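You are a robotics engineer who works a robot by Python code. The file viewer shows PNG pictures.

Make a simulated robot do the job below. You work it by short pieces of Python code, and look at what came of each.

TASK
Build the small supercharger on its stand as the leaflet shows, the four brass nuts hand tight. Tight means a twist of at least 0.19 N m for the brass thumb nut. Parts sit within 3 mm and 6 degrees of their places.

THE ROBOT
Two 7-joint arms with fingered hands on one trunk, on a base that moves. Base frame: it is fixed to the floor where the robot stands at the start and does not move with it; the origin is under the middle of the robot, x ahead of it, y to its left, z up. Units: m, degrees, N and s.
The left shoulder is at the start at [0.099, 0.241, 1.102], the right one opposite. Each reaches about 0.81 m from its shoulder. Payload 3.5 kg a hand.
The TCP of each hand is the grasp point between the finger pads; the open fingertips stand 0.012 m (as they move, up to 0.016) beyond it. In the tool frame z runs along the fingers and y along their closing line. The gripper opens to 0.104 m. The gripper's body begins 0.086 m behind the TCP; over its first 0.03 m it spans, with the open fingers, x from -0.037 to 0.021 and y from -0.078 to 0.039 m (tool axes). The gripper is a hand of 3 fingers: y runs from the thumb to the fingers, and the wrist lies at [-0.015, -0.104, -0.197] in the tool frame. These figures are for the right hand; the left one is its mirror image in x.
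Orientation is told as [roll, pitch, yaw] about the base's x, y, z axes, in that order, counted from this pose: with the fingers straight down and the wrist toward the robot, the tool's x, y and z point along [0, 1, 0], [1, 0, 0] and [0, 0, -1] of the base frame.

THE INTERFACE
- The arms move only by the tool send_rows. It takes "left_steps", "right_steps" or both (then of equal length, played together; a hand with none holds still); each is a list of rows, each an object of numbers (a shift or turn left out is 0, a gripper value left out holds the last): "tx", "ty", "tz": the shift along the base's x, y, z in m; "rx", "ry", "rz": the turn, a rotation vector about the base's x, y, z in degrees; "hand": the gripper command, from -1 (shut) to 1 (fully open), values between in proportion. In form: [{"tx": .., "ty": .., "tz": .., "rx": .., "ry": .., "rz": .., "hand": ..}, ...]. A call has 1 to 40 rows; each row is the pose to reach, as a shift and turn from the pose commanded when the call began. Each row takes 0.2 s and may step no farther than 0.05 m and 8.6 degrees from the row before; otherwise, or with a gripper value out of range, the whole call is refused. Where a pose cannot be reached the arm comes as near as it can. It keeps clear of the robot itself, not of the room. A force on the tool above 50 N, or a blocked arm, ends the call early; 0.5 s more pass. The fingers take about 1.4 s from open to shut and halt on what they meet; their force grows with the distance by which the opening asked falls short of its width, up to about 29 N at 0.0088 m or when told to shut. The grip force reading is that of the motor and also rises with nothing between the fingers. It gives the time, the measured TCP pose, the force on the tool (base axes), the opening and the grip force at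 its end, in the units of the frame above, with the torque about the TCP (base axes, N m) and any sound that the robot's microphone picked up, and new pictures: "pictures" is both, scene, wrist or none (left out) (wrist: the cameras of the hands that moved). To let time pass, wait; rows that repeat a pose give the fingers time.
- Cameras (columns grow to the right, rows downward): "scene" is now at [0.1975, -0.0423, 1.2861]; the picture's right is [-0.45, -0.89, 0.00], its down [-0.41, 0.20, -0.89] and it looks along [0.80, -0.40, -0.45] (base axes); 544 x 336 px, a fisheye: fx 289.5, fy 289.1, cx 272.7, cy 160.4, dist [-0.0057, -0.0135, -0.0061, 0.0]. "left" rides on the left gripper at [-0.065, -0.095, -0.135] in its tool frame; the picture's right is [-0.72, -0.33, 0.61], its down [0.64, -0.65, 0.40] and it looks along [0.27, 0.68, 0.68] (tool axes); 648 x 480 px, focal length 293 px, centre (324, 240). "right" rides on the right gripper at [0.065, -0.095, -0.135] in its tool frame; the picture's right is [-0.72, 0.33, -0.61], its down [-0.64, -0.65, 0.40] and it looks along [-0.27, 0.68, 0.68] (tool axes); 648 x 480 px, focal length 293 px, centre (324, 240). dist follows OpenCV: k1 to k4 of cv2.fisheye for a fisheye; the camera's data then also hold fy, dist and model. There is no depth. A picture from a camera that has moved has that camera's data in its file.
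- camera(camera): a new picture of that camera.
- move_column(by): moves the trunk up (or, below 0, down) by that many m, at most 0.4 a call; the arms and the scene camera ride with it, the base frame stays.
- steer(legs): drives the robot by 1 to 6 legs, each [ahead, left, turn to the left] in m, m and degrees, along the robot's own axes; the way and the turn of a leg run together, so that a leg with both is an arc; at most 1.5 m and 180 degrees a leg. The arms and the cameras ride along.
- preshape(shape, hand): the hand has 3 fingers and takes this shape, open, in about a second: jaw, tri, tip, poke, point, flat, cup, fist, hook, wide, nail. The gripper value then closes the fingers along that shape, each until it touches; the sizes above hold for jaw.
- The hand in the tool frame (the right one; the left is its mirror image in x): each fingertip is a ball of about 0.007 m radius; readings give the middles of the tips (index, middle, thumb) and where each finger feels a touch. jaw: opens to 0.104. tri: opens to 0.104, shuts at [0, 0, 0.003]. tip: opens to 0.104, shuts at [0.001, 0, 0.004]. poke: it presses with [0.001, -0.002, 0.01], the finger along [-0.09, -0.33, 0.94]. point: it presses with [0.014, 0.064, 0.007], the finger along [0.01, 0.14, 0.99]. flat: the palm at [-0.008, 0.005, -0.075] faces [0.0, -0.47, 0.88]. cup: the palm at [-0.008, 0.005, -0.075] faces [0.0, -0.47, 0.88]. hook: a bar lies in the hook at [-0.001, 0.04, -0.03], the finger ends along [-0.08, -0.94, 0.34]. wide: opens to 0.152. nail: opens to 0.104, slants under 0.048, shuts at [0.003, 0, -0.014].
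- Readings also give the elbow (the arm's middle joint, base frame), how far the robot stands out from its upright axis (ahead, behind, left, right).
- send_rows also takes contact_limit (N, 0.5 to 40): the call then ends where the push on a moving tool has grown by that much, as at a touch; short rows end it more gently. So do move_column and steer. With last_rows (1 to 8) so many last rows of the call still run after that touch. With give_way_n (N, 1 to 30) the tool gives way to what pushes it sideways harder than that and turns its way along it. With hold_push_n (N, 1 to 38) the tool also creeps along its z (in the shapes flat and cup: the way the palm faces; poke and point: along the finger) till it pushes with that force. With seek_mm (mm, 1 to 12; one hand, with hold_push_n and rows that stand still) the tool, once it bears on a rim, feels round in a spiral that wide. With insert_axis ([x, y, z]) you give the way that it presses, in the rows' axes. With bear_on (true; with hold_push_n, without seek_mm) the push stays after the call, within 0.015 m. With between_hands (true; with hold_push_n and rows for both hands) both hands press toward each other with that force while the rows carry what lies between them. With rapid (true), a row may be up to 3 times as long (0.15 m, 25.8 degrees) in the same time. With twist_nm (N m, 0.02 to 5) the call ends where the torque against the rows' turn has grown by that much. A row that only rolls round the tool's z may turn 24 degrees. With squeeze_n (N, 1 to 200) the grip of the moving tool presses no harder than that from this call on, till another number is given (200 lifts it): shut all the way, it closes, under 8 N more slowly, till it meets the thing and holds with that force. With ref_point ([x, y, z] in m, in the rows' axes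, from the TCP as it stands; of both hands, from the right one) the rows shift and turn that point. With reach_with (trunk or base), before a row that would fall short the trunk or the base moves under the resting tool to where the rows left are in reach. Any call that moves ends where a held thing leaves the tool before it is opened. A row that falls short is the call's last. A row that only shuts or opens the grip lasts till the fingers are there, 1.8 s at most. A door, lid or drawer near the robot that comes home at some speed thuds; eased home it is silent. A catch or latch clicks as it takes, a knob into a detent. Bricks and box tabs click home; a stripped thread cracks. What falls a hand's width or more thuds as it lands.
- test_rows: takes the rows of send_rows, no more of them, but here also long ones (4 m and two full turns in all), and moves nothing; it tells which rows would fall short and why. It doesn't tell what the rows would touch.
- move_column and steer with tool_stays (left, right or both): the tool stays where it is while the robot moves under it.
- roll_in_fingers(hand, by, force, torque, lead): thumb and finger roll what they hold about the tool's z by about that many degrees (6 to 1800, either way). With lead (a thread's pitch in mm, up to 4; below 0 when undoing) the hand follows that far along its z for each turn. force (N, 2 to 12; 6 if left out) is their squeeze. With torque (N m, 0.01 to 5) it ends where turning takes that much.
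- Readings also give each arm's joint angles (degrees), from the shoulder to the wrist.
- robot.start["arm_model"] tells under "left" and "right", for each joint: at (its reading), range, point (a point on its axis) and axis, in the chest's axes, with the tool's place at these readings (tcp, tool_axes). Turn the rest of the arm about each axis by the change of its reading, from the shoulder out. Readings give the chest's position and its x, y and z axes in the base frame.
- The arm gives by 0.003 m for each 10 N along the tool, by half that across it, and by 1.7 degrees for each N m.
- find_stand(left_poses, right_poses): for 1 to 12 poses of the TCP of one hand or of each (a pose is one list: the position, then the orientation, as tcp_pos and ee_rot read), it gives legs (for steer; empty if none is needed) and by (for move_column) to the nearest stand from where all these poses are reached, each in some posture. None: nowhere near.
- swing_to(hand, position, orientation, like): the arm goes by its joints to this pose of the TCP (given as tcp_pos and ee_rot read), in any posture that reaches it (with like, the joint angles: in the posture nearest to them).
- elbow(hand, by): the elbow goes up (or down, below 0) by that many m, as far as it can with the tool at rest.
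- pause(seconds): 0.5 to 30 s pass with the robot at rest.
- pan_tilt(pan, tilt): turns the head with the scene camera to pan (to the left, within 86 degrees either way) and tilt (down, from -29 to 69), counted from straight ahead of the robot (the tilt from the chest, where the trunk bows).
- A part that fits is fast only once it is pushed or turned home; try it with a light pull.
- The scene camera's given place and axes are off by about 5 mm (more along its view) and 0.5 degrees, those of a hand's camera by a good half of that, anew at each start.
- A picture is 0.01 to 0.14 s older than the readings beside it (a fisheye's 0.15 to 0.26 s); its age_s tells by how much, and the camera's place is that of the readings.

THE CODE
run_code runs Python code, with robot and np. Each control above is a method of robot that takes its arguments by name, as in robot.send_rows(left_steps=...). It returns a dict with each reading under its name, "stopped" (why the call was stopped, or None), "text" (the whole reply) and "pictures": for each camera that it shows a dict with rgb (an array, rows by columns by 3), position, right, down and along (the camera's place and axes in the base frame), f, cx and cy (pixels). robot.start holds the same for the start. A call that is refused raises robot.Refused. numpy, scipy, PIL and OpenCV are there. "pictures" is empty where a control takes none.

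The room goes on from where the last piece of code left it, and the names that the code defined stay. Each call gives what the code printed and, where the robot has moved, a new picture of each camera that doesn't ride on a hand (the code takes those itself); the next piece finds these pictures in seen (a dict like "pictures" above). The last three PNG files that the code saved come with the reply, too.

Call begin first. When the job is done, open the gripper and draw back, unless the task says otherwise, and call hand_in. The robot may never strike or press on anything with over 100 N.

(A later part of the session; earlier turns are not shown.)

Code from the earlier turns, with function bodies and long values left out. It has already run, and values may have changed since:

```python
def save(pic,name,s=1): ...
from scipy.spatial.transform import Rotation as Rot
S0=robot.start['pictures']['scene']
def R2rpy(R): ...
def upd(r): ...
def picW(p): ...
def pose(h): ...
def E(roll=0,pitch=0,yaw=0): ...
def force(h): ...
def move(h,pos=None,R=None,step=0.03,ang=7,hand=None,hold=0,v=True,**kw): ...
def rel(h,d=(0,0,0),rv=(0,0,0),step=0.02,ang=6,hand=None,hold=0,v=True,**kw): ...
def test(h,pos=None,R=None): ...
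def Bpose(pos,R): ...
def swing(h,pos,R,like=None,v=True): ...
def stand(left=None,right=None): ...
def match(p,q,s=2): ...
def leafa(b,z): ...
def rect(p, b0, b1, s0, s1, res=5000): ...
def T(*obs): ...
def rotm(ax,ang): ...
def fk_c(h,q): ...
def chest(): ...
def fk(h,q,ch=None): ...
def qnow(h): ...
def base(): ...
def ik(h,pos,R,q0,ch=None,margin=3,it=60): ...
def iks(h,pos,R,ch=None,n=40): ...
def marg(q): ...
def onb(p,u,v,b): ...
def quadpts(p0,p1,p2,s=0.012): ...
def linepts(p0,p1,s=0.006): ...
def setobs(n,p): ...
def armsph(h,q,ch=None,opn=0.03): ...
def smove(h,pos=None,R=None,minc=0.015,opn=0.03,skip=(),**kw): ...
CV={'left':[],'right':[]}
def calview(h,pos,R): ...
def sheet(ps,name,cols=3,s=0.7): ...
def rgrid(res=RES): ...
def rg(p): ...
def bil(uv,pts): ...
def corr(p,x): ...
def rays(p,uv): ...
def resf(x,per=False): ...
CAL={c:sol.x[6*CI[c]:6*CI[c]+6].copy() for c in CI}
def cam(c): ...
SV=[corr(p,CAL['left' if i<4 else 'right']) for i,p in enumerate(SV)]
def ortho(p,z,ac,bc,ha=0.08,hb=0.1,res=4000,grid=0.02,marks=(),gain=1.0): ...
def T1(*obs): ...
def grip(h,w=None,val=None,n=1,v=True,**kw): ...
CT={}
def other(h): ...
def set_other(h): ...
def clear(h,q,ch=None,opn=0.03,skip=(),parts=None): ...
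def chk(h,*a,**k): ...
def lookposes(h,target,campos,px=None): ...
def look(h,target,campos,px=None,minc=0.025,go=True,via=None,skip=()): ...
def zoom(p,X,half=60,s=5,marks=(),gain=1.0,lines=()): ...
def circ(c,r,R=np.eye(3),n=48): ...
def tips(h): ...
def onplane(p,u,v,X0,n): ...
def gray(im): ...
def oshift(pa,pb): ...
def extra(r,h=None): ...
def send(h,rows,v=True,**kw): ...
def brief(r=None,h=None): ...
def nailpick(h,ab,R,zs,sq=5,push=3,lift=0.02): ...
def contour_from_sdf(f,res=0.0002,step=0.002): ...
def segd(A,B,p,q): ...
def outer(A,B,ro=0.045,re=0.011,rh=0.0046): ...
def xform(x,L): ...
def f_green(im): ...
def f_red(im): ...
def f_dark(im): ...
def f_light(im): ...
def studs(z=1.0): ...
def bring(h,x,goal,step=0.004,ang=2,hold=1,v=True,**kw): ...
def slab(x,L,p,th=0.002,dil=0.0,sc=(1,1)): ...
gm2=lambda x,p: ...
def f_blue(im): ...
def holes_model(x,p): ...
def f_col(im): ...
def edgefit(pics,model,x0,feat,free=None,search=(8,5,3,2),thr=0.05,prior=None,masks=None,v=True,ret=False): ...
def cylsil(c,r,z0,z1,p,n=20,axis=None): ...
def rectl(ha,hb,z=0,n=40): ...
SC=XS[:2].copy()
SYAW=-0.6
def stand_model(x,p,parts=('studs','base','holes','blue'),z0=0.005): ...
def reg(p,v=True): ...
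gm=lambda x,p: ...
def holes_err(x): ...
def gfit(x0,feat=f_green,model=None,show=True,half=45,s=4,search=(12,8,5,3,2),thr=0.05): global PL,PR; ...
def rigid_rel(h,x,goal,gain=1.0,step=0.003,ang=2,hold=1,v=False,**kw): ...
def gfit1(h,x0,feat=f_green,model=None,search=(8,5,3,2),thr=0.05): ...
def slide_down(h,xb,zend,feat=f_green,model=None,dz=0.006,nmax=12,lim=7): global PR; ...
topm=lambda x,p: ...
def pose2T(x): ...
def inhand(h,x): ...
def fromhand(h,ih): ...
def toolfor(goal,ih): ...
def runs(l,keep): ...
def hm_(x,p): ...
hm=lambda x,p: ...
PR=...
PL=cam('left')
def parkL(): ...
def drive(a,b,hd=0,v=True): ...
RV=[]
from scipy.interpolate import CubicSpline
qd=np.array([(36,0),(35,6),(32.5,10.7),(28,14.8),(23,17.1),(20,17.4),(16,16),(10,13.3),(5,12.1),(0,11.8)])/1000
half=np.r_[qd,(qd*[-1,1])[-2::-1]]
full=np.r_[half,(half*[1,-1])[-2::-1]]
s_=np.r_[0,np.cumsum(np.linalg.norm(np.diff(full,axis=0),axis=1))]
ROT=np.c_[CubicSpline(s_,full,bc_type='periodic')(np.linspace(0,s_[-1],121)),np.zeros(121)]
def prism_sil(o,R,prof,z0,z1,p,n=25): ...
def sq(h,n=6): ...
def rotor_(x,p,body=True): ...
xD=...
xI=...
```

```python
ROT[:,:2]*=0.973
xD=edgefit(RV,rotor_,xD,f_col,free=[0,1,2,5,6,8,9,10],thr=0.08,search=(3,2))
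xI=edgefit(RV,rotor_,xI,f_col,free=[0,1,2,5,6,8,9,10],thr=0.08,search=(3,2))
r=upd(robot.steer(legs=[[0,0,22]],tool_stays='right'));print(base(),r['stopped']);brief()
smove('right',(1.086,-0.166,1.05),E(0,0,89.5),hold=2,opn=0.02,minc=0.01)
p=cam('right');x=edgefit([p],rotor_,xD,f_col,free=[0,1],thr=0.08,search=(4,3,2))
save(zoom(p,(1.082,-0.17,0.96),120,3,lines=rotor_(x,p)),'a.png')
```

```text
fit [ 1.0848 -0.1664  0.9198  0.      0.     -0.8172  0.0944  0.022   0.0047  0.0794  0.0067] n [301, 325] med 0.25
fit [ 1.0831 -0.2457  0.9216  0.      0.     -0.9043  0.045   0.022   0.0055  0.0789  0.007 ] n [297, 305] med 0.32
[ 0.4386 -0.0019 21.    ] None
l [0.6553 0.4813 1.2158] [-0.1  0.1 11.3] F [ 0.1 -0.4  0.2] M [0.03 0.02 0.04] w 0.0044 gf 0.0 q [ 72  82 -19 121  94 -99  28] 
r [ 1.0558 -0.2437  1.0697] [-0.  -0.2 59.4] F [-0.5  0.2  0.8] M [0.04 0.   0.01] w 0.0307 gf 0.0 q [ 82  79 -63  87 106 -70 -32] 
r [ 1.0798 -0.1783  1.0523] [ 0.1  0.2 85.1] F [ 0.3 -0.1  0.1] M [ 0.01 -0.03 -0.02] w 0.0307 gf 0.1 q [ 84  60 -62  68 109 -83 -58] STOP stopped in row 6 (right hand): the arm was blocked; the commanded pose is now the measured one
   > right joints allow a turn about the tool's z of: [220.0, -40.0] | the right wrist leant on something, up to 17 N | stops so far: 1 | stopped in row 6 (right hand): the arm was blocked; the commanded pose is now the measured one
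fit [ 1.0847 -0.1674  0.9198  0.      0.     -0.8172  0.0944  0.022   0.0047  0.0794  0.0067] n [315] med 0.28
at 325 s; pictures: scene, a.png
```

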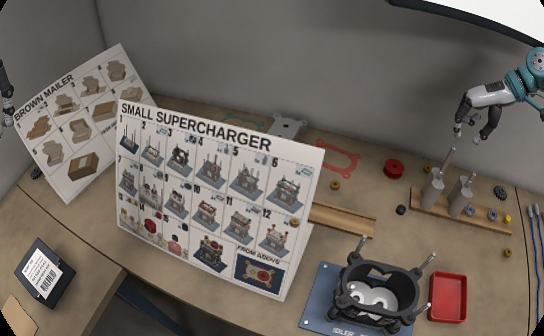

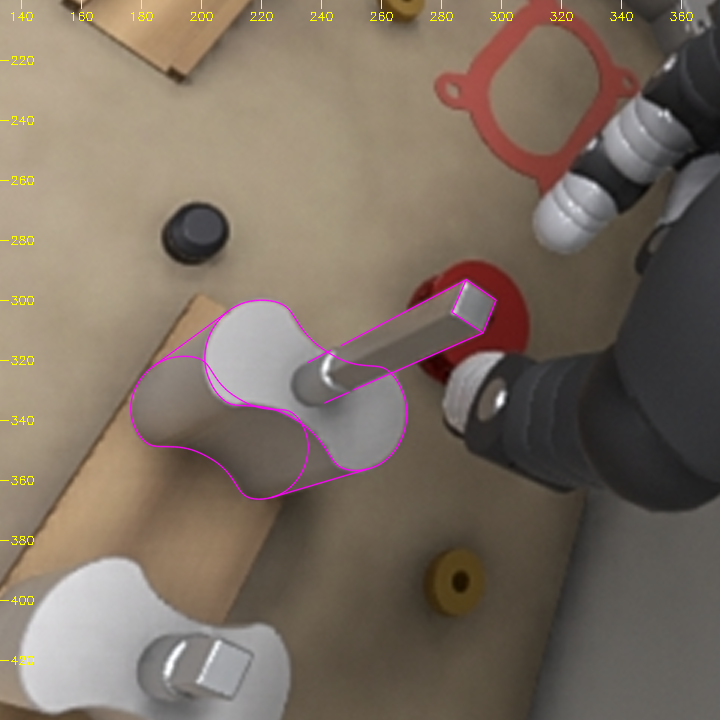

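```python
WP=fk('right',qnow('right'))[2][5];print('wrist',WP)
rel('right',(-0.05,-0.01,0.0),(0,0,-10),step=0.01)
r=upd(robot.pan_tilt(pan=-35,tilt=10));upd(robot.pause(seconds=0.5));M1=cam('scene')
M0=corr(picW(S0),CAL['scene']);M2=CV['scene'][4];M2=corr(M2,CAL['scene'])
sheet([M0,M1,M2],'a.png',1,1.6)
upd(robot.pan_tilt(pan=-20,tilt=45));
```

```text
wrist [ 1.0875 -0.283   1.2502]
r [ 1.0306 -0.1891  1.0517] [-0.2  0.2 74.9] F [ 0.4  0.1 -0.7] M [ 0.03 -0.03 -0.02] w 0.0307 gf 0.0 q [ 78  74 -61  91 108 -72 -40] 
   > right joints allow a turn about the tool's z of: [210.0, -130.0] | stops so far: 1
at 330 s; pictures: scene, a.png
```

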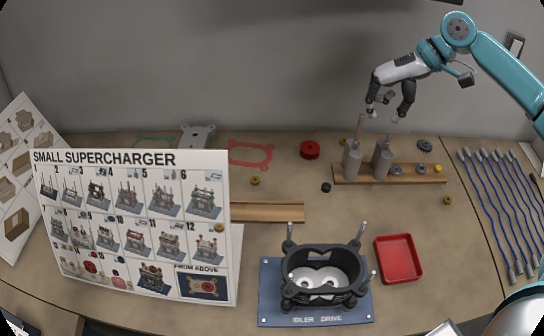

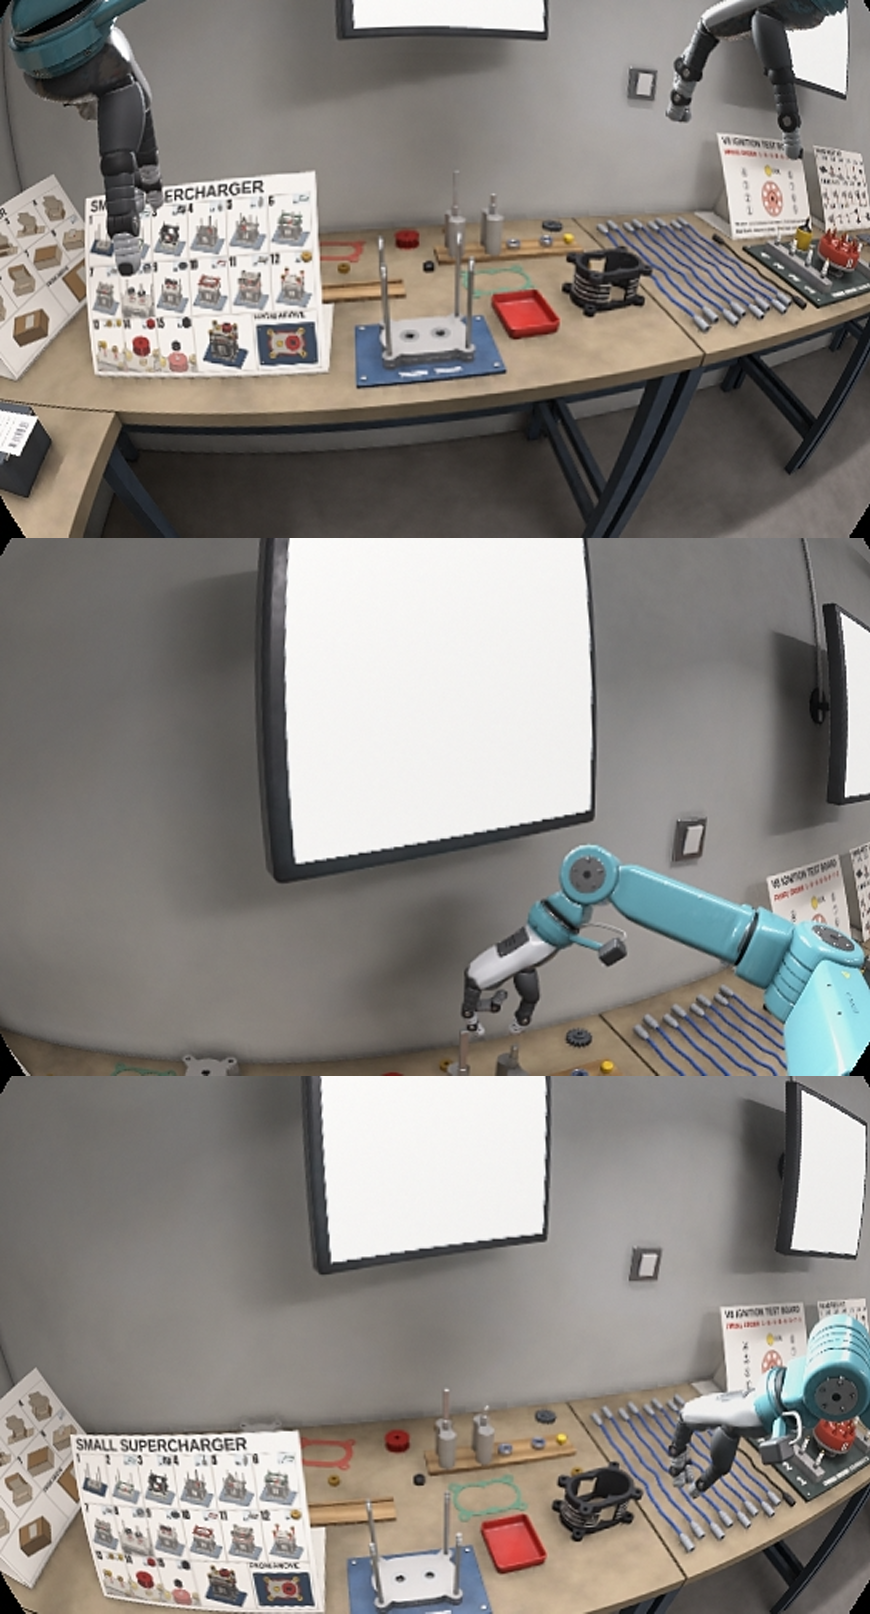

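```python
k=1.6
print('BL',T1((M0,341/k,39/k),(M1,279/k,(882-538)/k),(M2,320/k,(1274-1076)/k),(SV[2],264/2,385/2) if 0 else (M0,341/k,39/k)))
print('BR',T1((M0,547/k,40/k),(M1,594/k,(820-538)/k),(M2,547/k,(1240-1076)/k)))
print('screen BL',T1((M0,354/k,28/k),(M1,296/k,(864-538)/k),(M2,331/k,(1262-1076)/k),(SV[2],264/2,343/2)))
print('screen BR',T1((M0,543/k,28/k),(M1,592/k,(811-538)/k),(M2,544/k,(1233-1076)/k)))
print('switch',T1((M0,643/k,83/k),(M1,691/k,(838-538)/k),(M2,646/k,(1264-1076)/k)))
```

```text
BL (array([1.0068, 0.0419, 1.2807]), [2.2, 3.1, 1.4, 2.2])
BR (array([ 1.1406, -0.3706,  1.2825]), [1.6, 1.0, 1.0])
screen BL (array([1.0016, 0.0219, 1.2991]), [0.5, 1.2, 0.8, 0.7])
screen BR (array([ 1.1078, -0.347 ,  1.305 ]), [1.3, 1.9, 2.3])
switch (array([ 1.2492, -0.6926,  1.1965]), [0.2, 0.6, 0.6])
at 330 s; pictures: none, as the robot has not moved
```

```python
setobs('monitor',np.r_[quadpts((0.993,0.048,1.276),(1.112,-0.378,1.276),(0.993,0.048,1.75)),quadpts((0.993,0.048,1.276),(1.112,-0.378,1.276),(1.09,0.075,1.276)),quadpts((0.993,0.048,1.276),(1.09,0.075,1.276),(0.993,0.048,1.75)),quadpts((1.112,-0.378,1.276),(1.21,-0.35,1.276),(1.112,-0.378,1.75))])
setobs('rotors',np.r_[linepts((1.085,-0.166,0.84),(1.085,-0.166,1.014)),linepts((1.084,-0.246,0.84),(1.084,-0.246,0.966)),*[linepts((1.05,b,0.84),(1.05,b,0.92)) for b in(-0.166,-0.246)]])
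smove('right',(1.0,-0.17,1.05),E(0,0,-0.7),opn=0.02,minc=0.0)
smove('right',(1.085,-0.166,1.035),E(0,0,-0.7),opn=0.02,minc=0.005,hold=2,step=0.02)
print(clear('right',qnow('right'))[:3])
p=cam('right');x=edgefit([p],rotor_,xD,f_col,free=[0,1],thr=0.08,search=(4,3,2))
t,R=pose('right');print(x[:3]-t)
save(zoom(p,(1.082,-0.17,0.96),120,3,lines=rotor_(x,p)),'a.png')
```

```text
r [ 0.9992 -0.1712  1.0521] [ 0.4 -0.1 -0.9] F [ 0.1 -0.2  0. ] M [ 0.02 -0.03  0.  ] w 0.0307 gf 0.0 q [ 82  75 -67 126  57 -86  70] 
   > right joints allow a turn about the tool's z of: [120.0, -220.0] | stops so far: 1
r [ 1.0863 -0.1639  1.0342] [-0.2  0.1 -0.7] F [0.2 0.1 0.9] M [0.01 0.01 0.02] w 0.0307 gf 0.1 q [ 81  65 -67 104  54 -80  59] 
   > right_mean force: [1.0, 0.29, -0.32] | right joints allow a turn about the tool's z of: [130.0, -120.0] | stops so far: 1
[(0.024, 'rotors', 'thumb'), (0.037, 'monitor', 'fore'), (0.124, 'wall', 'fing')]
fit [ 1.0837 -0.1645  0.9198  0.      0.     -0.8172  0.0944  0.022   0.0047  0.0794  0.0067] n [301] med 0.31
[-0.0025 -0.0007 -0.1144]
at 335 s; pictures: scene, a.png
```

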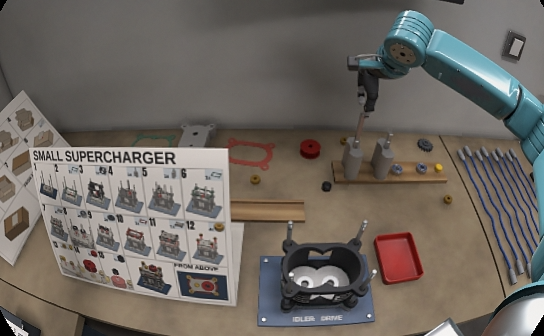

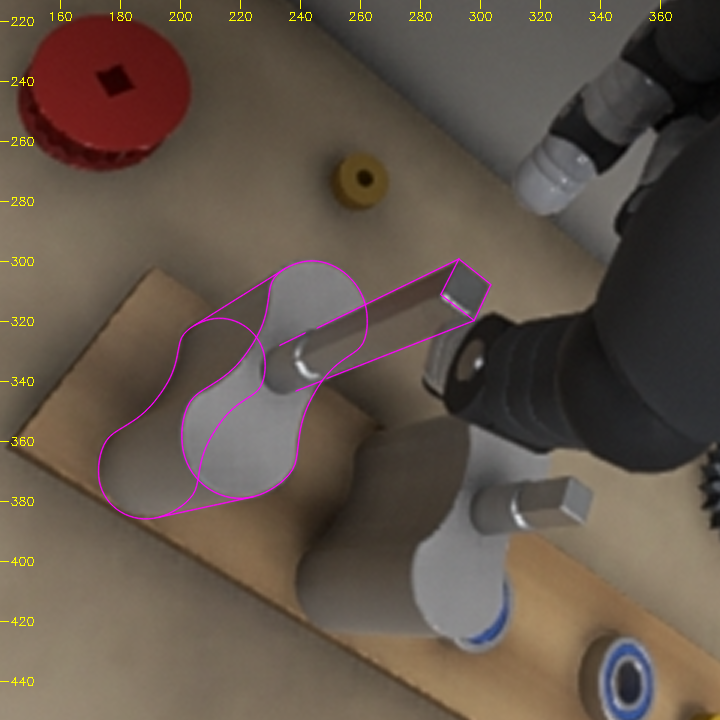

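```python
def centre_on(h,fitfn,off,z,tol=0.0008,n=3,lim=4):
    "put TCP+off (tool axes) over the fitted xy, at height z; fitfn(picture)->xy"
    for i in range(n):
        p=cam(h);xy=fitfn(p);t,R=pose(h);d=np.r_[xy[:2]-(t+R@np.array(off,float))[:2],z-t[2]]
        print('  d',(d*1000).round(1))
        if np.abs(d[:2]).max()<tol and abs(d[2])<0.0015:break
        r=rel(h,d,step=0.005,hold=1,v=False,contact_limit=lim)
        if r['stopped']:break
    return p
grip('right',0.022)
p=centre_on('right',lambda p:edgefit([p],rotor_,xD,f_col,free=[0,1],thr=0.08,search=(4,3,2),v=False),(0.0005,-0.001,0),0.995)
r=grip('right',val=-1,n=2,squeeze_n=25);brief(r,'right');extra(r,'right')
r=rel('right',(0,0,0.012),step=0.003,hold=2)
P=cam('right');save(zoom(P,(280,320),120,3),'a.png')
```

```text
w 0.0227 gf 0.1 tips [[0.0011, 0.015, 0.0027], [-0.0089, -0.0037, -0.0485], [0.0004, -0.0154, 0.0026]] {}
  d [ -1.5  -1.  -39. ]
  d [-0.2  2.6 -1.1]
  d [ 2.4 -2.3  1. ]
w 0.0066 gf 25.0 tips [[0.0012, 0.0081, 0.0027], [-0.009, -0.0037, -0.0507], [-0.0001, -0.0103, 0.0015]] {'right_touch': [[0.0013, 0.0039, 0.0028], None, [-0.0003, -0.0059, 0.0014]]}
r [ 1.0875 -0.166   0.9952] [-0.2  0.1 -0.7] F [ 0.2  0.2 -0.5] M [ 0.03 -0.03 -0.02] w 0.0066 gf 25.0 q [ 76  65 -68 104  50 -76  61] 
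   > right_mean force: [-0.08, 0.19, 0.09] | right_touch: [[0.0013, 0.0039, 0.0028], -, [-0.0003, -0.0059, 0.0014]] | right joints allow a turn about the tool's z of: [130.0, -120.0] | stops so far: 1
r [ 1.0875 -0.1668  1.0068] [-0.2  0.1 -0.7] F [ 0.3 -0.1 -5. ] M [-0.01 -0.03 -0.02] w 0.006 gf 24.8 q [ 77  65 -68 104  51 -77  60] 
   > right_mean force: [-0.49, -0.16, -5.36] | right_touch: [[0.0009, 0.0036, 0.0026], -, [0.0007, -0.0059, 0.0018]] | right joints allow a turn about the tool's z of: [130.0, -120.0] | stops so far: 1
at 342 s; pictures: scene, a.png
```

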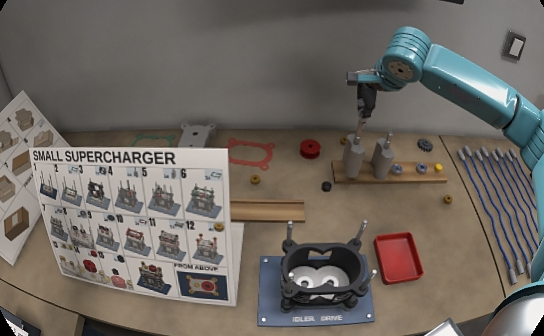

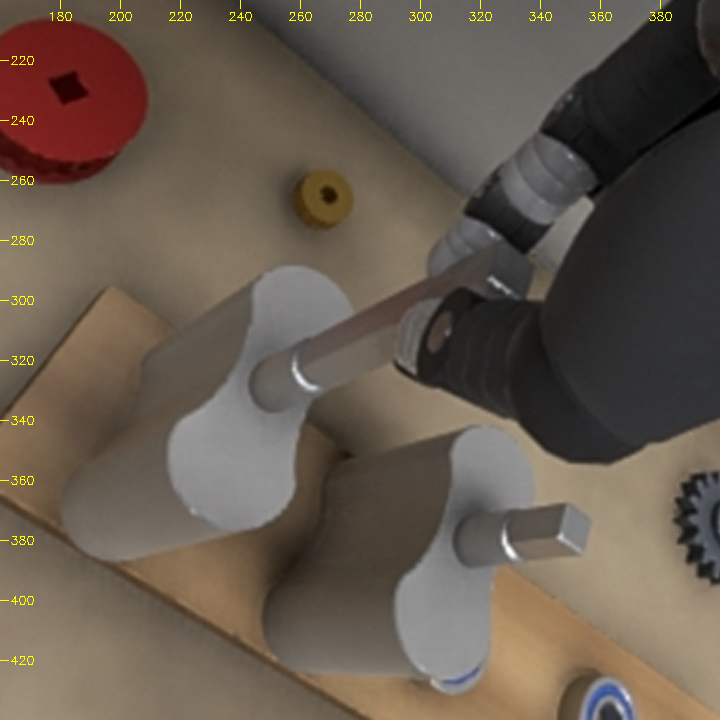

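```python
rmD=lambda x,p:rotor_(np.r_[x[:6],0.0945,0.022,0.0047,0.079,0.0065],p)
x=edgefit([P],rmD,xD[:6]+[0,0,0.011,0,0,0],f_col,thr=0.08,search=(5,3,2));IH=inhand('right',x);print(IH[0])
rel('right',(0,0,0.028),step=0.005,v=False)
smove('right',(0.97,-0.166,1.06),opn=0.01,skip=('rotors',),step=0.012,hold=2)
p=cam('right');x=edgefit([p],rmD,fromhand('right',IH),f_col,thr=0.08,search=(6,4,3,2));IH=inhand('right',x);print(IH[0])
S=cam('scene')
sheet([zoom(p,(280,320),120,3,lines=rmD(x,p)),zoom(S,x[:3]-[0,0,0.03],60,6,lines=rmD(x,S))],'a.png',2,1)
```

```text
fit [ 1.0818 -0.1639  0.9314  0.0728  1.426   2.8309] n [272] med 0.27
[ 0.0031 -0.0056  0.0754]
r [ 0.9714 -0.1647  1.0618] [-0.2  0.1 -0.7] F [ 0.2  0.5 -6.2] M [ 0.   -0.01 -0.03] w 0.0052 gf 24.9 q [ 81  76 -64 132  59 -91  73] 
   > right_mean force: [-0.28, 0.54, -5.06] | right_touch: [[0.0007, 0.0041, 0.0039], -, [0.0009, -0.0055, 0.0019]] | right joints allow a turn about the tool's z of: [110.0, -230.0] | stops so far: 1
fit [ 0.9684 -0.1613  0.9853  1.1734  0.4002  0.3054] n [289] med 0.26
[ 0.0036 -0.0029  0.0765]
at 346 s; pictures: scene, a.png
```

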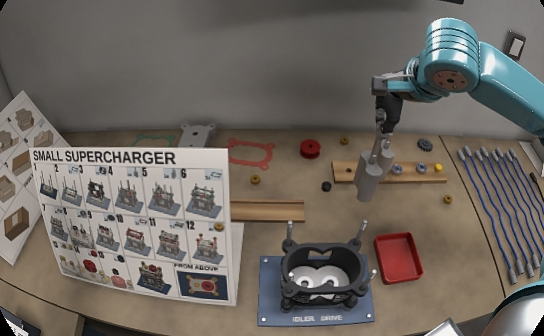

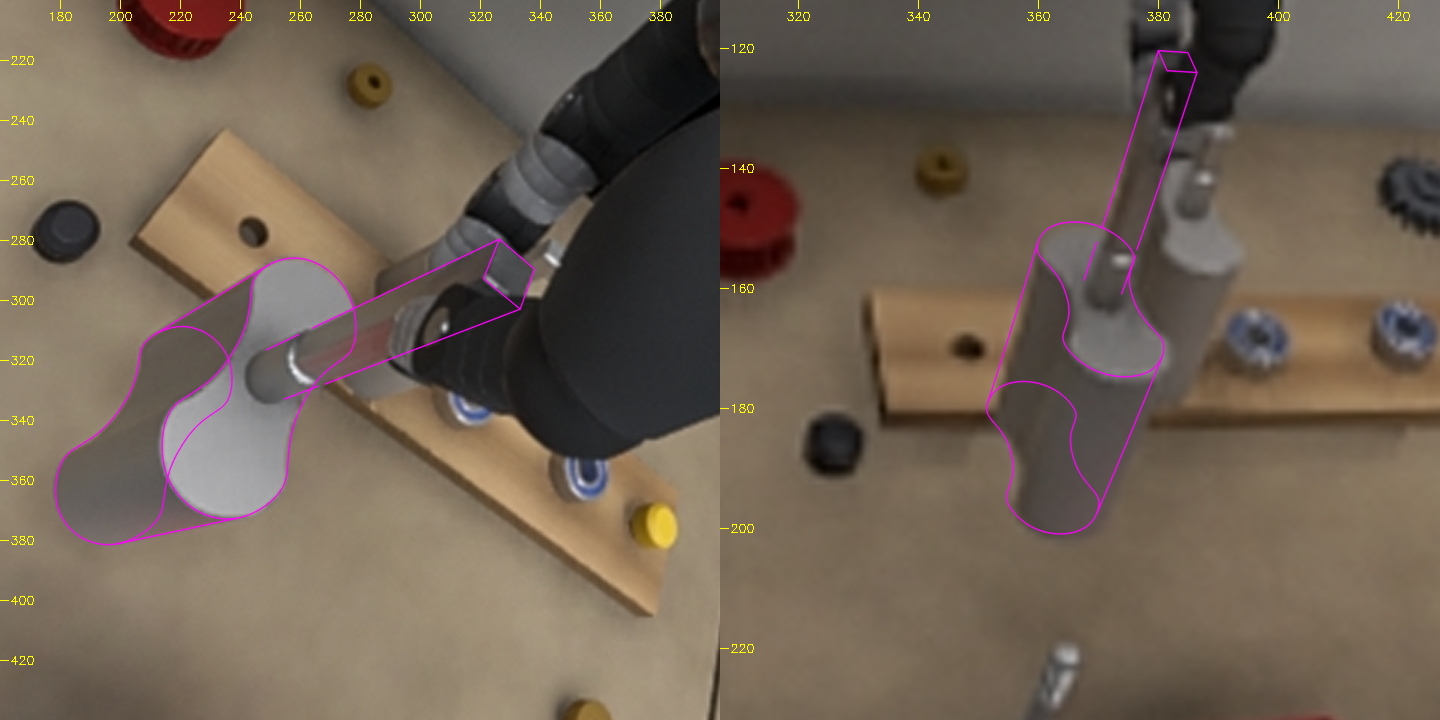

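```python
smove('right',(0.94,-0.17,1.13),E(0,0,45),opn=0.01,skip=('rotors',),step=0.012,ang=5,v=False)
r=upd(robot.steer(legs=[[0,0,-21]],tool_stays='right'));print(base(),r['stopped'])
smove('right',(0.92,-0.13,1.21),E(0,0,89.4),opn=0.01,step=0.012,ang=5)
drive(0.28,0.02)
HD=SC+Rot.from_euler('z',SYAW,degrees=True).apply([0,-0.024,0])[:2];HI=2*SC-HD
g=np.r_[HD,0.931+0.079+0.035,0,0,90+SYAW]
t,R=toolfor(g,IH);smove('right',t,E(0,0,89.4),opn=0.01,step=0.01,hold=2)
look('left',(0.78,-0.07,0.98),(0.65,0.07,1.06))
REG=dict(parts=('studs','blue'),z0=0.085)
def rfit(x0,model,show=True,search=(6,4,3,2)):
    global PR,PL
    PR=reg(cam('right'));PL=reg(cam('left'))
    xr=edgefit([PR],model,x0,f_col,search=search,thr=0.08,v=False);xb=edgefit([PR,PL],model,xr,f_col,search=search,thr=0.08)
    if show:sheet([zoom(p,xb[:3]-[0,0,0.03],150,2,lines=model(xb,p)) for p in(PR,PL)],'a.png',2,1.2)
    return xb
xb=rfit(fromhand('right',IH),rmD);IH=inhand('right',xb);print(IH[0])
```

```text
[ 0.4367 -0.0045 -0.2   ] None
r [ 0.9197 -0.1307  1.2124] [ 0.  -0.1 89.4] F [-0.3  0.1 -5.5] M [ 0.02  0.02 -0.01] w 0.0052 gf 25.0 q [ 98  33 -54  82 110 -96 -32] 
   > right_touch: [[0.0009, 0.0041, 0.0038], -, [-0.0001, -0.0064, 0.0017]] | right joints allow a turn about the tool's z of: [210.0, -50.0] | stops so far: 1
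base [0.2821 0.0235 0.    ] None
r [ 0.7849 -0.0787  1.1226] [-0.  -0.1 89.3] F [ 0.7 -0.1 -4.7] M [0.04 0.01 0.04] w 0.0052 gf 25.5 q [ 88  31 -58  85 102 -87 -35] 
   > right_mean force: [0.29, -0.37, -5.46] | right_touch: [[0.001, 0.0044, 0.0025], -, [0.0009, -0.0057, 0.0014]] | right joints allow a turn about the tool's z of: [220.0, -60.0] | stops so far: 1
look [0.7907 0.0376 0.9663] [-14. -24. -25.] (0.025, 'leaf', 'fing') [ 44.4  31.1 -52.9 116.8  22.7 -54.5  45. ]
reg right [ 0.1 -1.2  0.4] 0.27 313
reg left [ 1.   0.4 -0.2] 0.31 239
fit [ 0.7823 -0.0815  1.0426  1.0417  1.2179 90.355 ] n [279, 224] med 0.49
[ 0.0021 -0.003   0.0802]
at 362 s; pictures: scene, a.png
```

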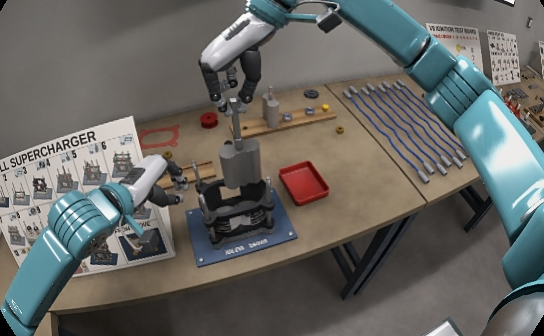

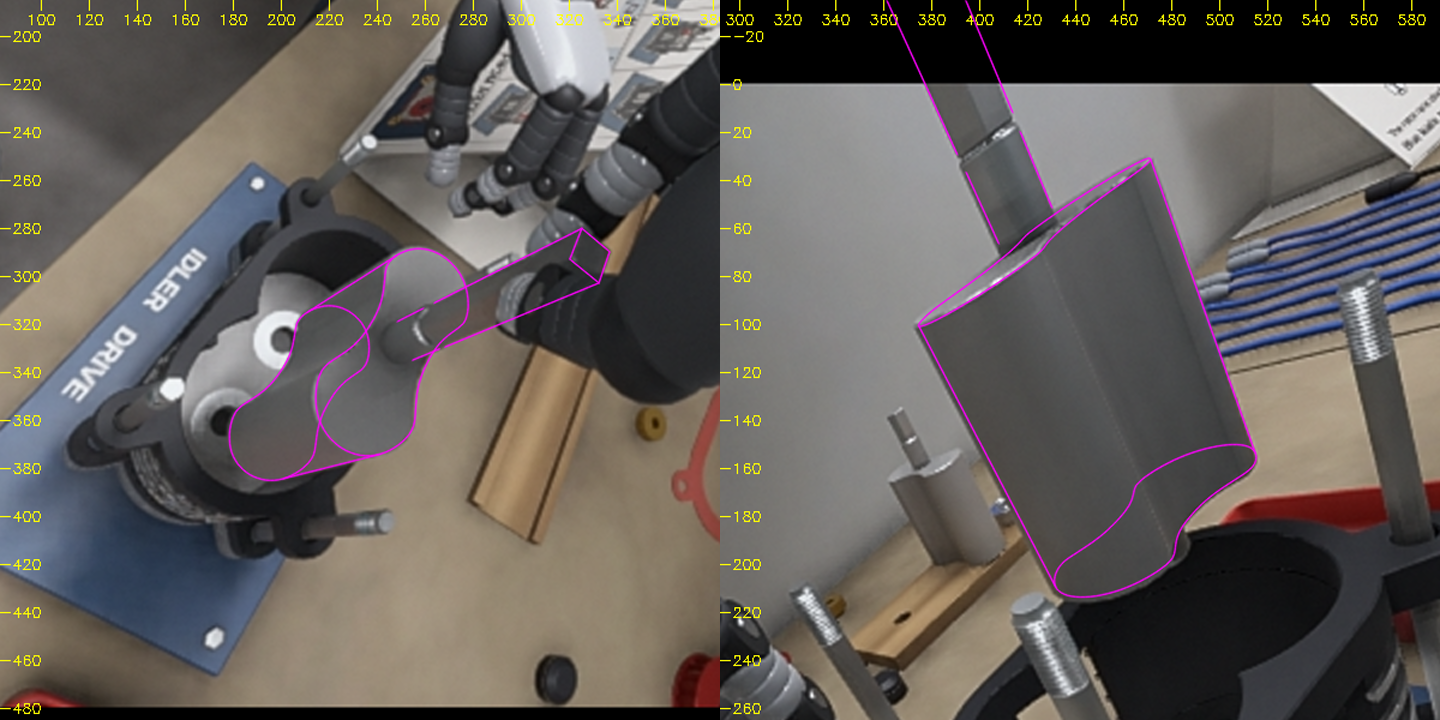

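```python
def stub(x,L=0.092):
    o,R=pose2T(x);return o-R[:,2]*L
for z in(1.015,0.985,0.956):
    g=np.r_[HD,z,0,0,90+SYAW]
    r=rigid_rel('right',xb,g,step=0.005,contact_limit=4,v=True)
    if r['stopped']:break
    xb=rfit(g,rmD,search=(5,3,2));print('stub err',((stub(xb)[:2]-HD)*1000).round(1),inhand('right',xb)[0])
```

```text
r [ 0.7808 -0.0821  1.0951] [-0.9 -1.5 88.2] F [ 0.3  0.7 -5.3] M [ 0.01 -0.01  0.02] w 0.0052 gf 25.3 q [ 84  34 -57  90 100 -83 -35] 
   > right_touch: [[0.0012, 0.0033, 0.0033], -, [0.0008, -0.0067, 0.0022]] | right joints allow a turn about the tool's z of: [220.0, -120.0] | stops so far: 1
reg right [0.1 0.5 0.6] 0.32 326
reg left [0.8 0.3 1.3] 0.31 243
fit [ 0.7802 -0.0845  1.0186 -1.5128 -0.4727 90.0292] n [267, 58] med 0.43
stub err [ 1.9 -1.9] [ 0.0017 -0.0044  0.0764]
r [ 0.7833 -0.0779  1.0615] [ 0.6 -1.  87.6] F [ 0.1  0.1 -4.6] M [0.1  0.02 0.01] w 0.0024 gf 25.1 q [ 81  34 -60  89  99 -81 -36] 
   > right_touch: [[-0.0007, 0.0031, 0.0061], -, [-0.0025, -0.0045, 0.0013]] | right joints allow a turn about the tool's z of: [220.0, -120.0] | stops so far: 1
reg right [ 0.2 -1.6  0.3] 0.23 313
reg left [0.8 0.3 0.1] 0.28 265
fit [  0.7804  -0.0846   0.987   -0.9154  -1.1171 104.7747] n [231, 116] med 0.53
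stub err [ 0.6 -0.7] [ 0.0019 -0.0081  0.0744]
r [ 0.7851 -0.0776  1.0451] [ 1.  -0.2 78.2] F [ 0.6 -0.7  2.4] M [ 0.01 -0.04  0.02] w 0.0002 gf 25.1 q [ 80  35 -61  93  93 -76 -25] STOP stopped in row 7 (right hand): the force on the tool changed by as much as was asked; the commanded pose now lies on the row's line, as far along as the tool got
   > right_touch: [[-0.0034, 0.0021, 0.0077], -, [-0.0042, -0.0063, 0.008]] | right joints allow a turn about the tool's z of: [210.0, -120.0] | stops so far: 1 | stopped in row 7 (right hand): the force on the tool changed by as much as was asked; the commanded pose now lies on the row's line, as far along as the tool got
at 367 s; pictures: scene, a.png
```

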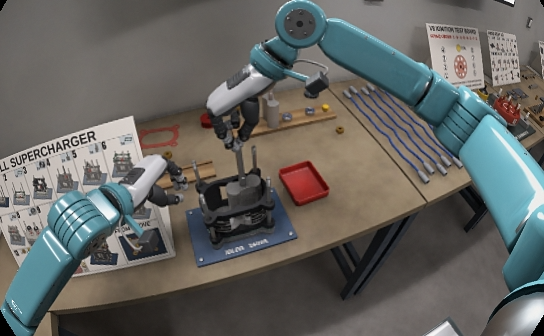

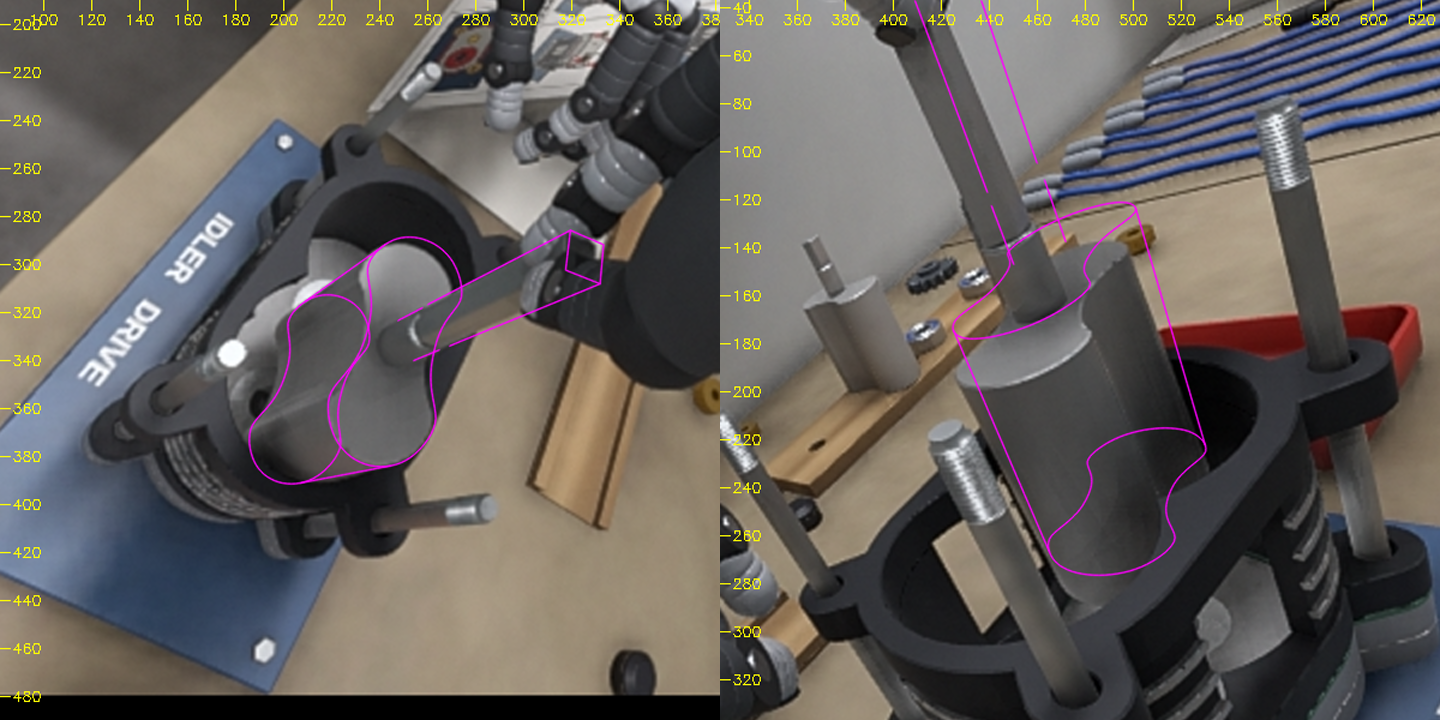

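```python
PR=reg(cam('right'));PL=reg(cam('left'));S=cam('scene')
sheet([PR,PL],'a.png',2,1.1)
sheet([zoom(PR,(260,320),90,4),zoom(PL,(470,160),120,3)],'b.png',2,1)
```

```text
reg right [-0.8 -1.1  0.7] 0.3 330
reg left [ 0.6  0.3 -0.1] 0.27 239
at 367 s; pictures: a.png, b.png
```

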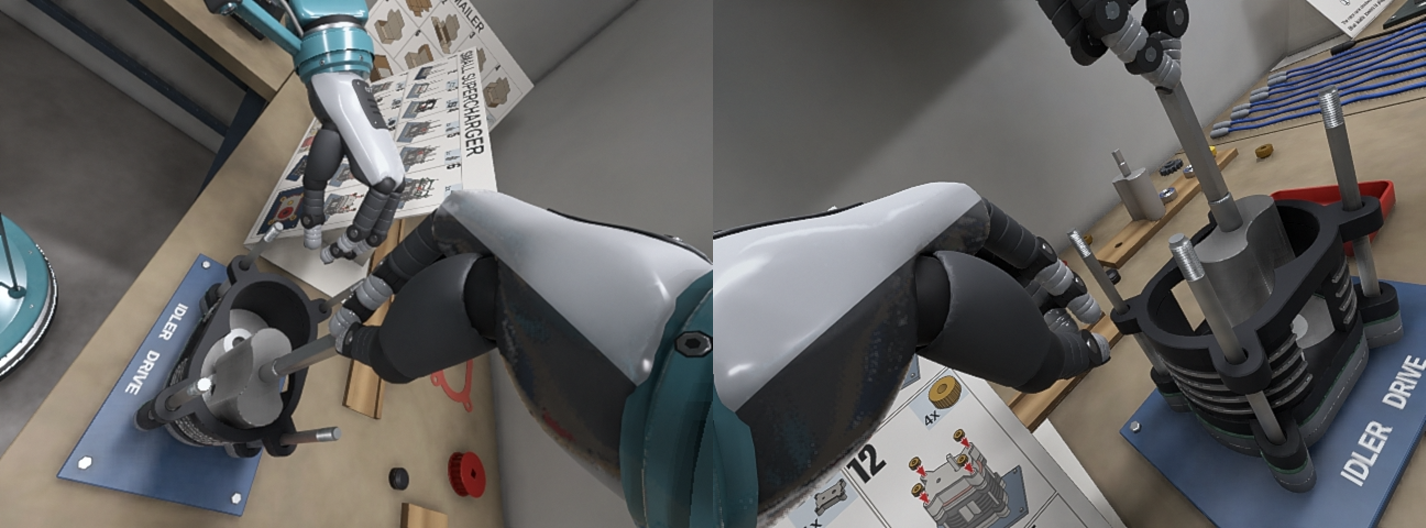

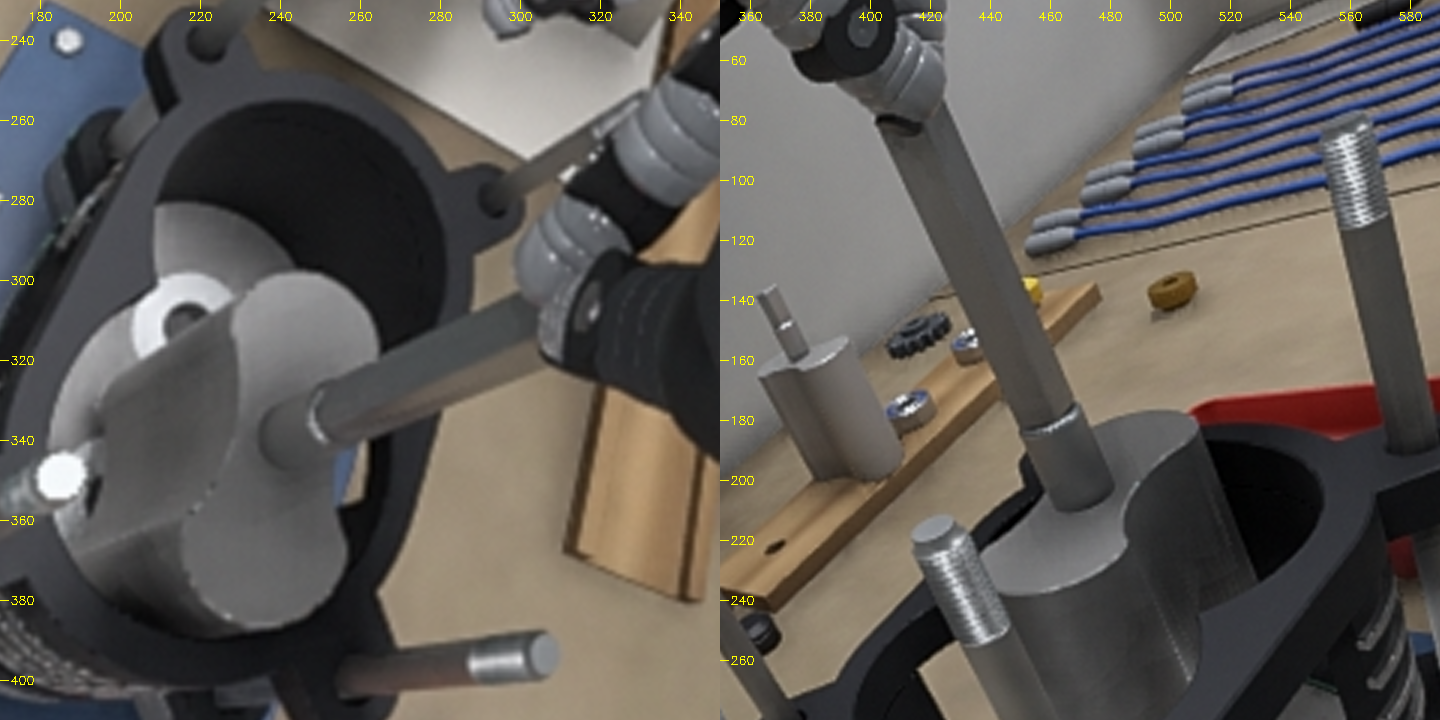

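```python
print(T1((PR,245,337),(PL,470,203)))
def rotor_top(x,p,top=0.0945):
    o,R=pose2T(x)
    return [o+ROT@R.T]+prism_sil(o,R,ROT,-0.015,0,p,n=8)+cylsil(o,0.0065,0.002,0.021,p,n=12,axis=R[:,2])+prism_sil(o,R,sq(0.0047),0.025,top-0.003,p,n=40)
best=[]
for yaw in(85,95,105):
    for z in(0.942,0.948):
        best.append(edgefit([PR,PL],rotor_top,np.r_[HD,z,0,0,yaw],f_col,search=(8,5,3,2),thr=0.08,ret=True))
xb=max(best,key=lambda b:b[2])[0]
print((stub(xb,xb[2]-0.8505)[:2]-HD)*1000,(xb[:2]-HD)*1000)
sheet([zoom(PR,(260,320),90,4,lines=rotor_top(xb,PR)),zoom(PL,(470,160),120,3,lines=rotor_top(xb,PL))],'b.png',2,1)
```

```text
(array([ 0.7874, -0.0801,  0.9471]), [0.3, 0.3])
fit [ 0.7863 -0.082   0.9453 -1.4537 -1.071  99.8912] n [207, 105] med 0.37
fit [ 0.7867 -0.0818  0.9449 -0.1809 -0.1947 99.102 ] n [210, 126] med 0.39
fit [ 0.7868 -0.0817  0.9448  0.0564 -0.021  98.8452] n [210, 134] med 0.39
fit [ 0.7874 -0.0815  0.9441  1.4235  1.1004 98.4729] n [206, 213] med 0.38
fit [ 0.7873 -0.0815  0.9441  1.3381  1.0163 98.4048] n [205, 200] med 0.39
fit [ 0.7874 -0.0815  0.9441  1.4266  1.0863 98.5376] n [207, 213] med 0.39
[ 4.562  -1.7795] [6.6026 0.3201]
at 367 s; pictures: b.png
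```

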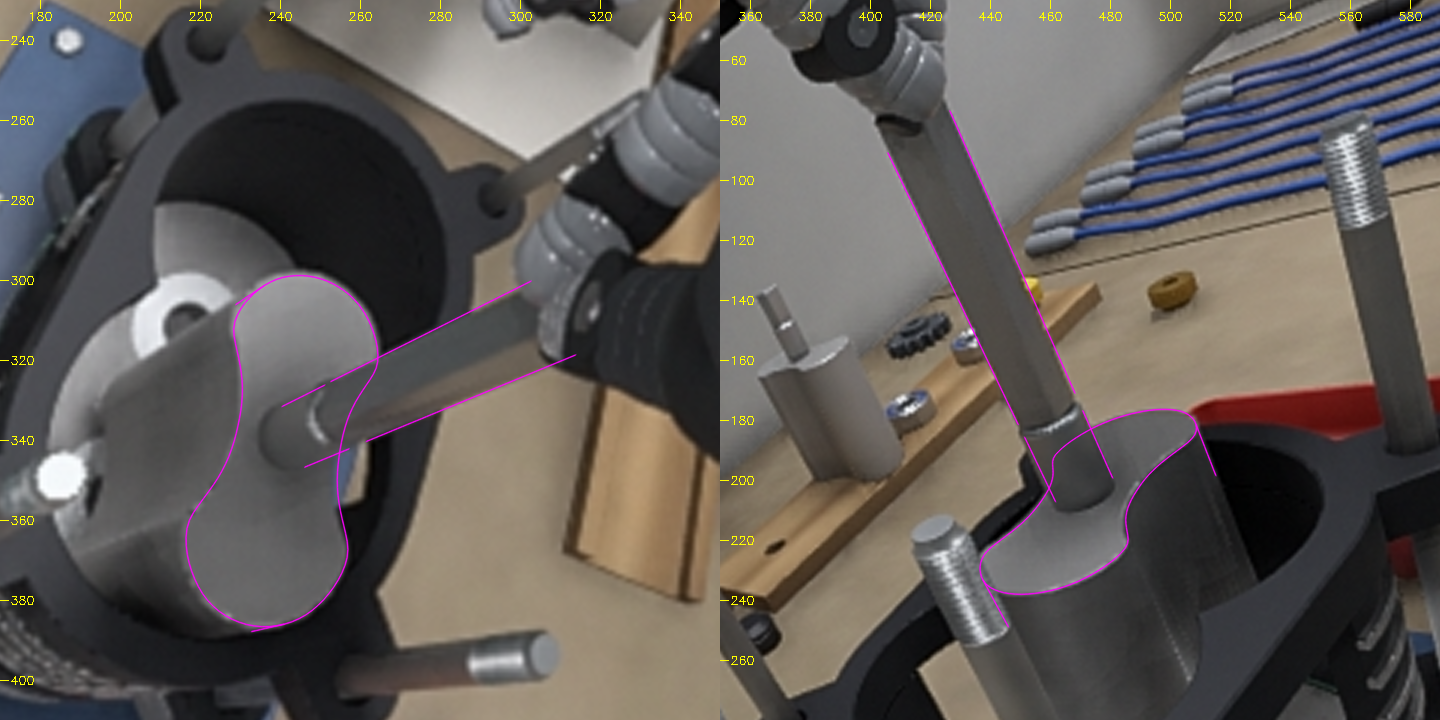

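```python
grip('right',0.024)
PR=reg(cam('right'));PL=reg(cam('left'));xb=edgefit([PR,PL],rotor_top,xb,f_col,search=(6,4,3,2),thr=0.08)
o,Ro=pose2T(xb);tg=o+Ro[:,2]*0.072;print(tg)
def truepos(h,p): return p['position']-pose(h)[1]@CT[h][0]
if abs(xb[3])<4 and abs(xb[4])<4:
    t=truepos('right',PR);yaw=R2rpy(pose('right')[1])
    rel('right',np.r_[(tg-t)[:2],0],Rot.from_matrix(E(0,0,xb[5])@pose('right')[1].T).as_rotvec(degrees=True),hold=1,v=False)
    rel('right',(0,0,tg[2]-t[2]),step=0.004,contact_limit=3,hold=1)
    PR=reg(cam('right'));PL=reg(cam('left'));xb=edgefit([PR,PL],rotor_top,xb,f_col,search=(6,4,3,2),thr=0.08)
    o,Ro=pose2T(xb);print('tcp err',(truepos('right',PR)-(o+Ro[:,2]*0.072))*1000)
sheet([zoom(PR,(260,320),90,4,lines=rotor_top(xb,PR)),zoom(PL,(470,160),120,3,lines=rotor_top(xb,PL))],'b.png',2,1)
```

```text
w 0.0261 gf 0.2 tips [[0.0006, 0.0191, 0.0044], [-0.0093, -0.0042, -0.0472], [0.0002, -0.0199, 0.0032]] {}
reg right [-0.7 -0.9  0.4] 0.34 339
reg left [ 0.9  0.3 -0.2] 0.27 300
fit [  0.787   -0.081    0.9473  -0.6787  -1.2115 106.2667] n [127, 124] med 0.59
[ 0.7866 -0.0827  1.0193]
r [ 0.7854 -0.0852  1.0157] [  0.2   0.  106.2] F [ 0.6 -0.8 -0.1] M [ 0.01 -0.01  0.  ] w 0.0261 gf 0.0 q [ 78  28 -60  77 102 -88 -60] 
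   > right joints allow a turn about the tool's z of: [240.0, -110.0] | stops so far: 1
reg right [ 0.7 -1.3  1.1] 0.28 310
reg left [0.8 0.4 1.2] 0.28 301
fit [  0.7883  -0.0829   0.9496  -0.4577  -1.3659 103.1567] n [120, 133] med 0.54
tcp err [-1.8918  2.6134 -5.8464]
at 373 s; pictures: scene, b.png
```

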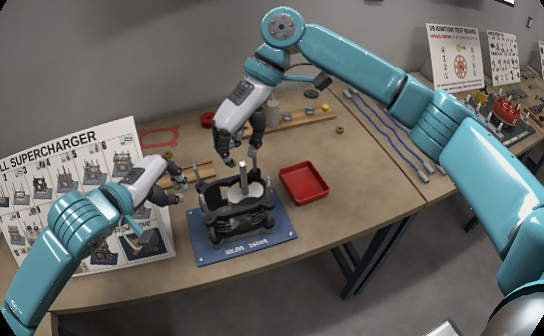

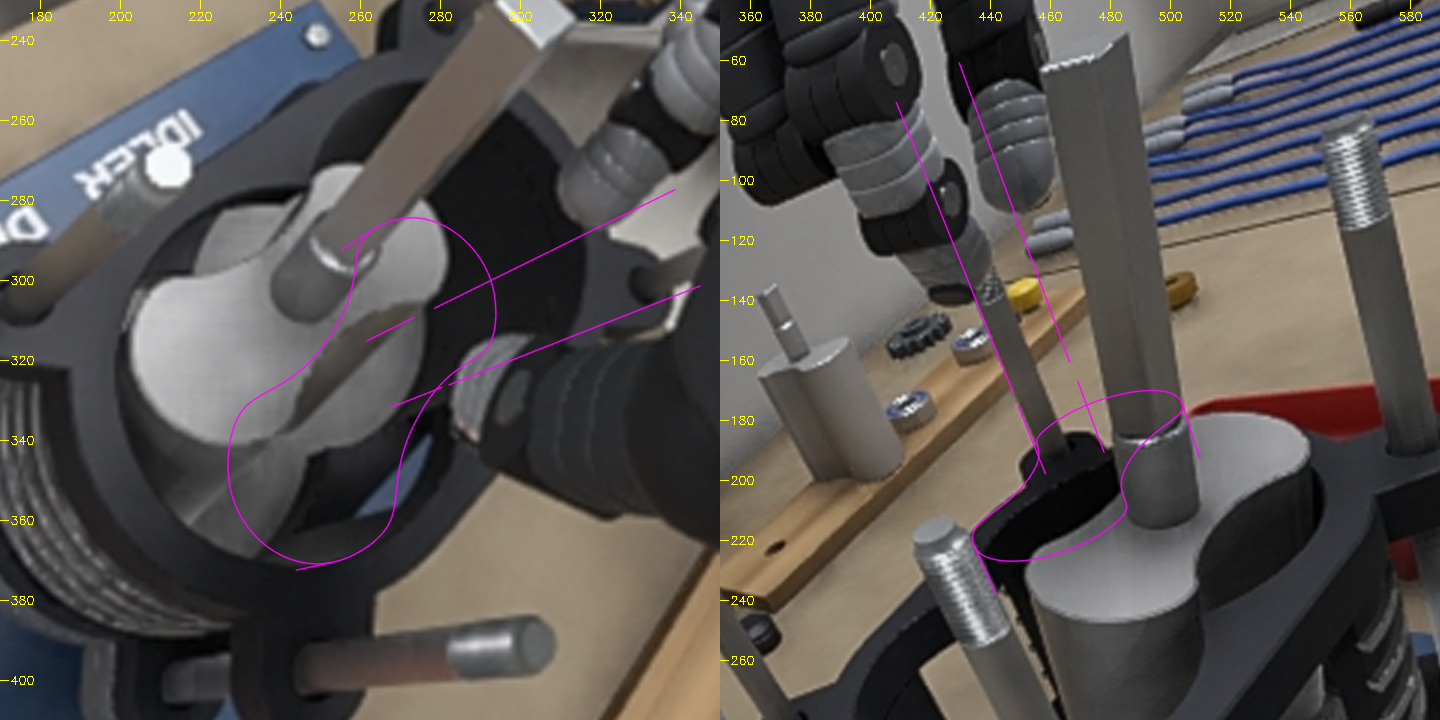

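```python
A_=T1((PR,247,302),(PL,497,207));B_=T1((PR,303,232),(PL,474,56));print(A_,B_)
ax=B_[0]-A_[0];print(np.linalg.norm(ax));ax/=np.linalg.norm(ax)
best=[]
for yaw in(70,80,90,100):
    best.append(edgefit([PR,PL],rotor_top,np.r_[A_[0],0,0,0]*0+np.r_[A_[0],(Rot.align_vectors([ax],[[0,0,1]])[0]*Rot.from_euler('z',yaw,degrees=True)).as_euler('xyz',degrees=True)],f_col,search=(8,5,3,2),thr=0.08,ret=True))
xb=max(best,key=lambda b:b[2])[0]
o,Ro=pose2T(xb);print('stub',stub(xb,0.0935)-np.r_[HD,0.8505],'axis',Ro[:,2])
sheet([zoom(PR,(260,300),90,4,lines=rotor_top(xb,PR)),zoom(PL,(470,160),120,3,lines=rotor_top(xb,PL))],'b.png',2,1)
```

```text
(array([ 0.7681, -0.0793,  0.9436]), [0.0, 0.0]) (array([ 0.7507, -0.077 ,  1.0352]), [0.6, 0.6])
0.093322649083283
fit [ 0.7682 -0.0796  0.9413 -9.8458  0.8028 86.6366] n [224, 222] med 0.36
fit [ 0.7682 -0.0796  0.9413 -9.8458  0.8033 86.6371] n [224, 222] med 0.36
fit [ 0.7682 -0.0796  0.9413 -9.8455  0.8018 86.6366] n [224, 222] med 0.36
fit [ 0.7682 -0.0796  0.9413 -9.846   0.802  86.6362] n [224, 222] med 0.36
stub [ 0.0033 -0.     -0.0013] axis [-0.1699  0.0238  0.9852]
at 373 s; pictures: b.png
```

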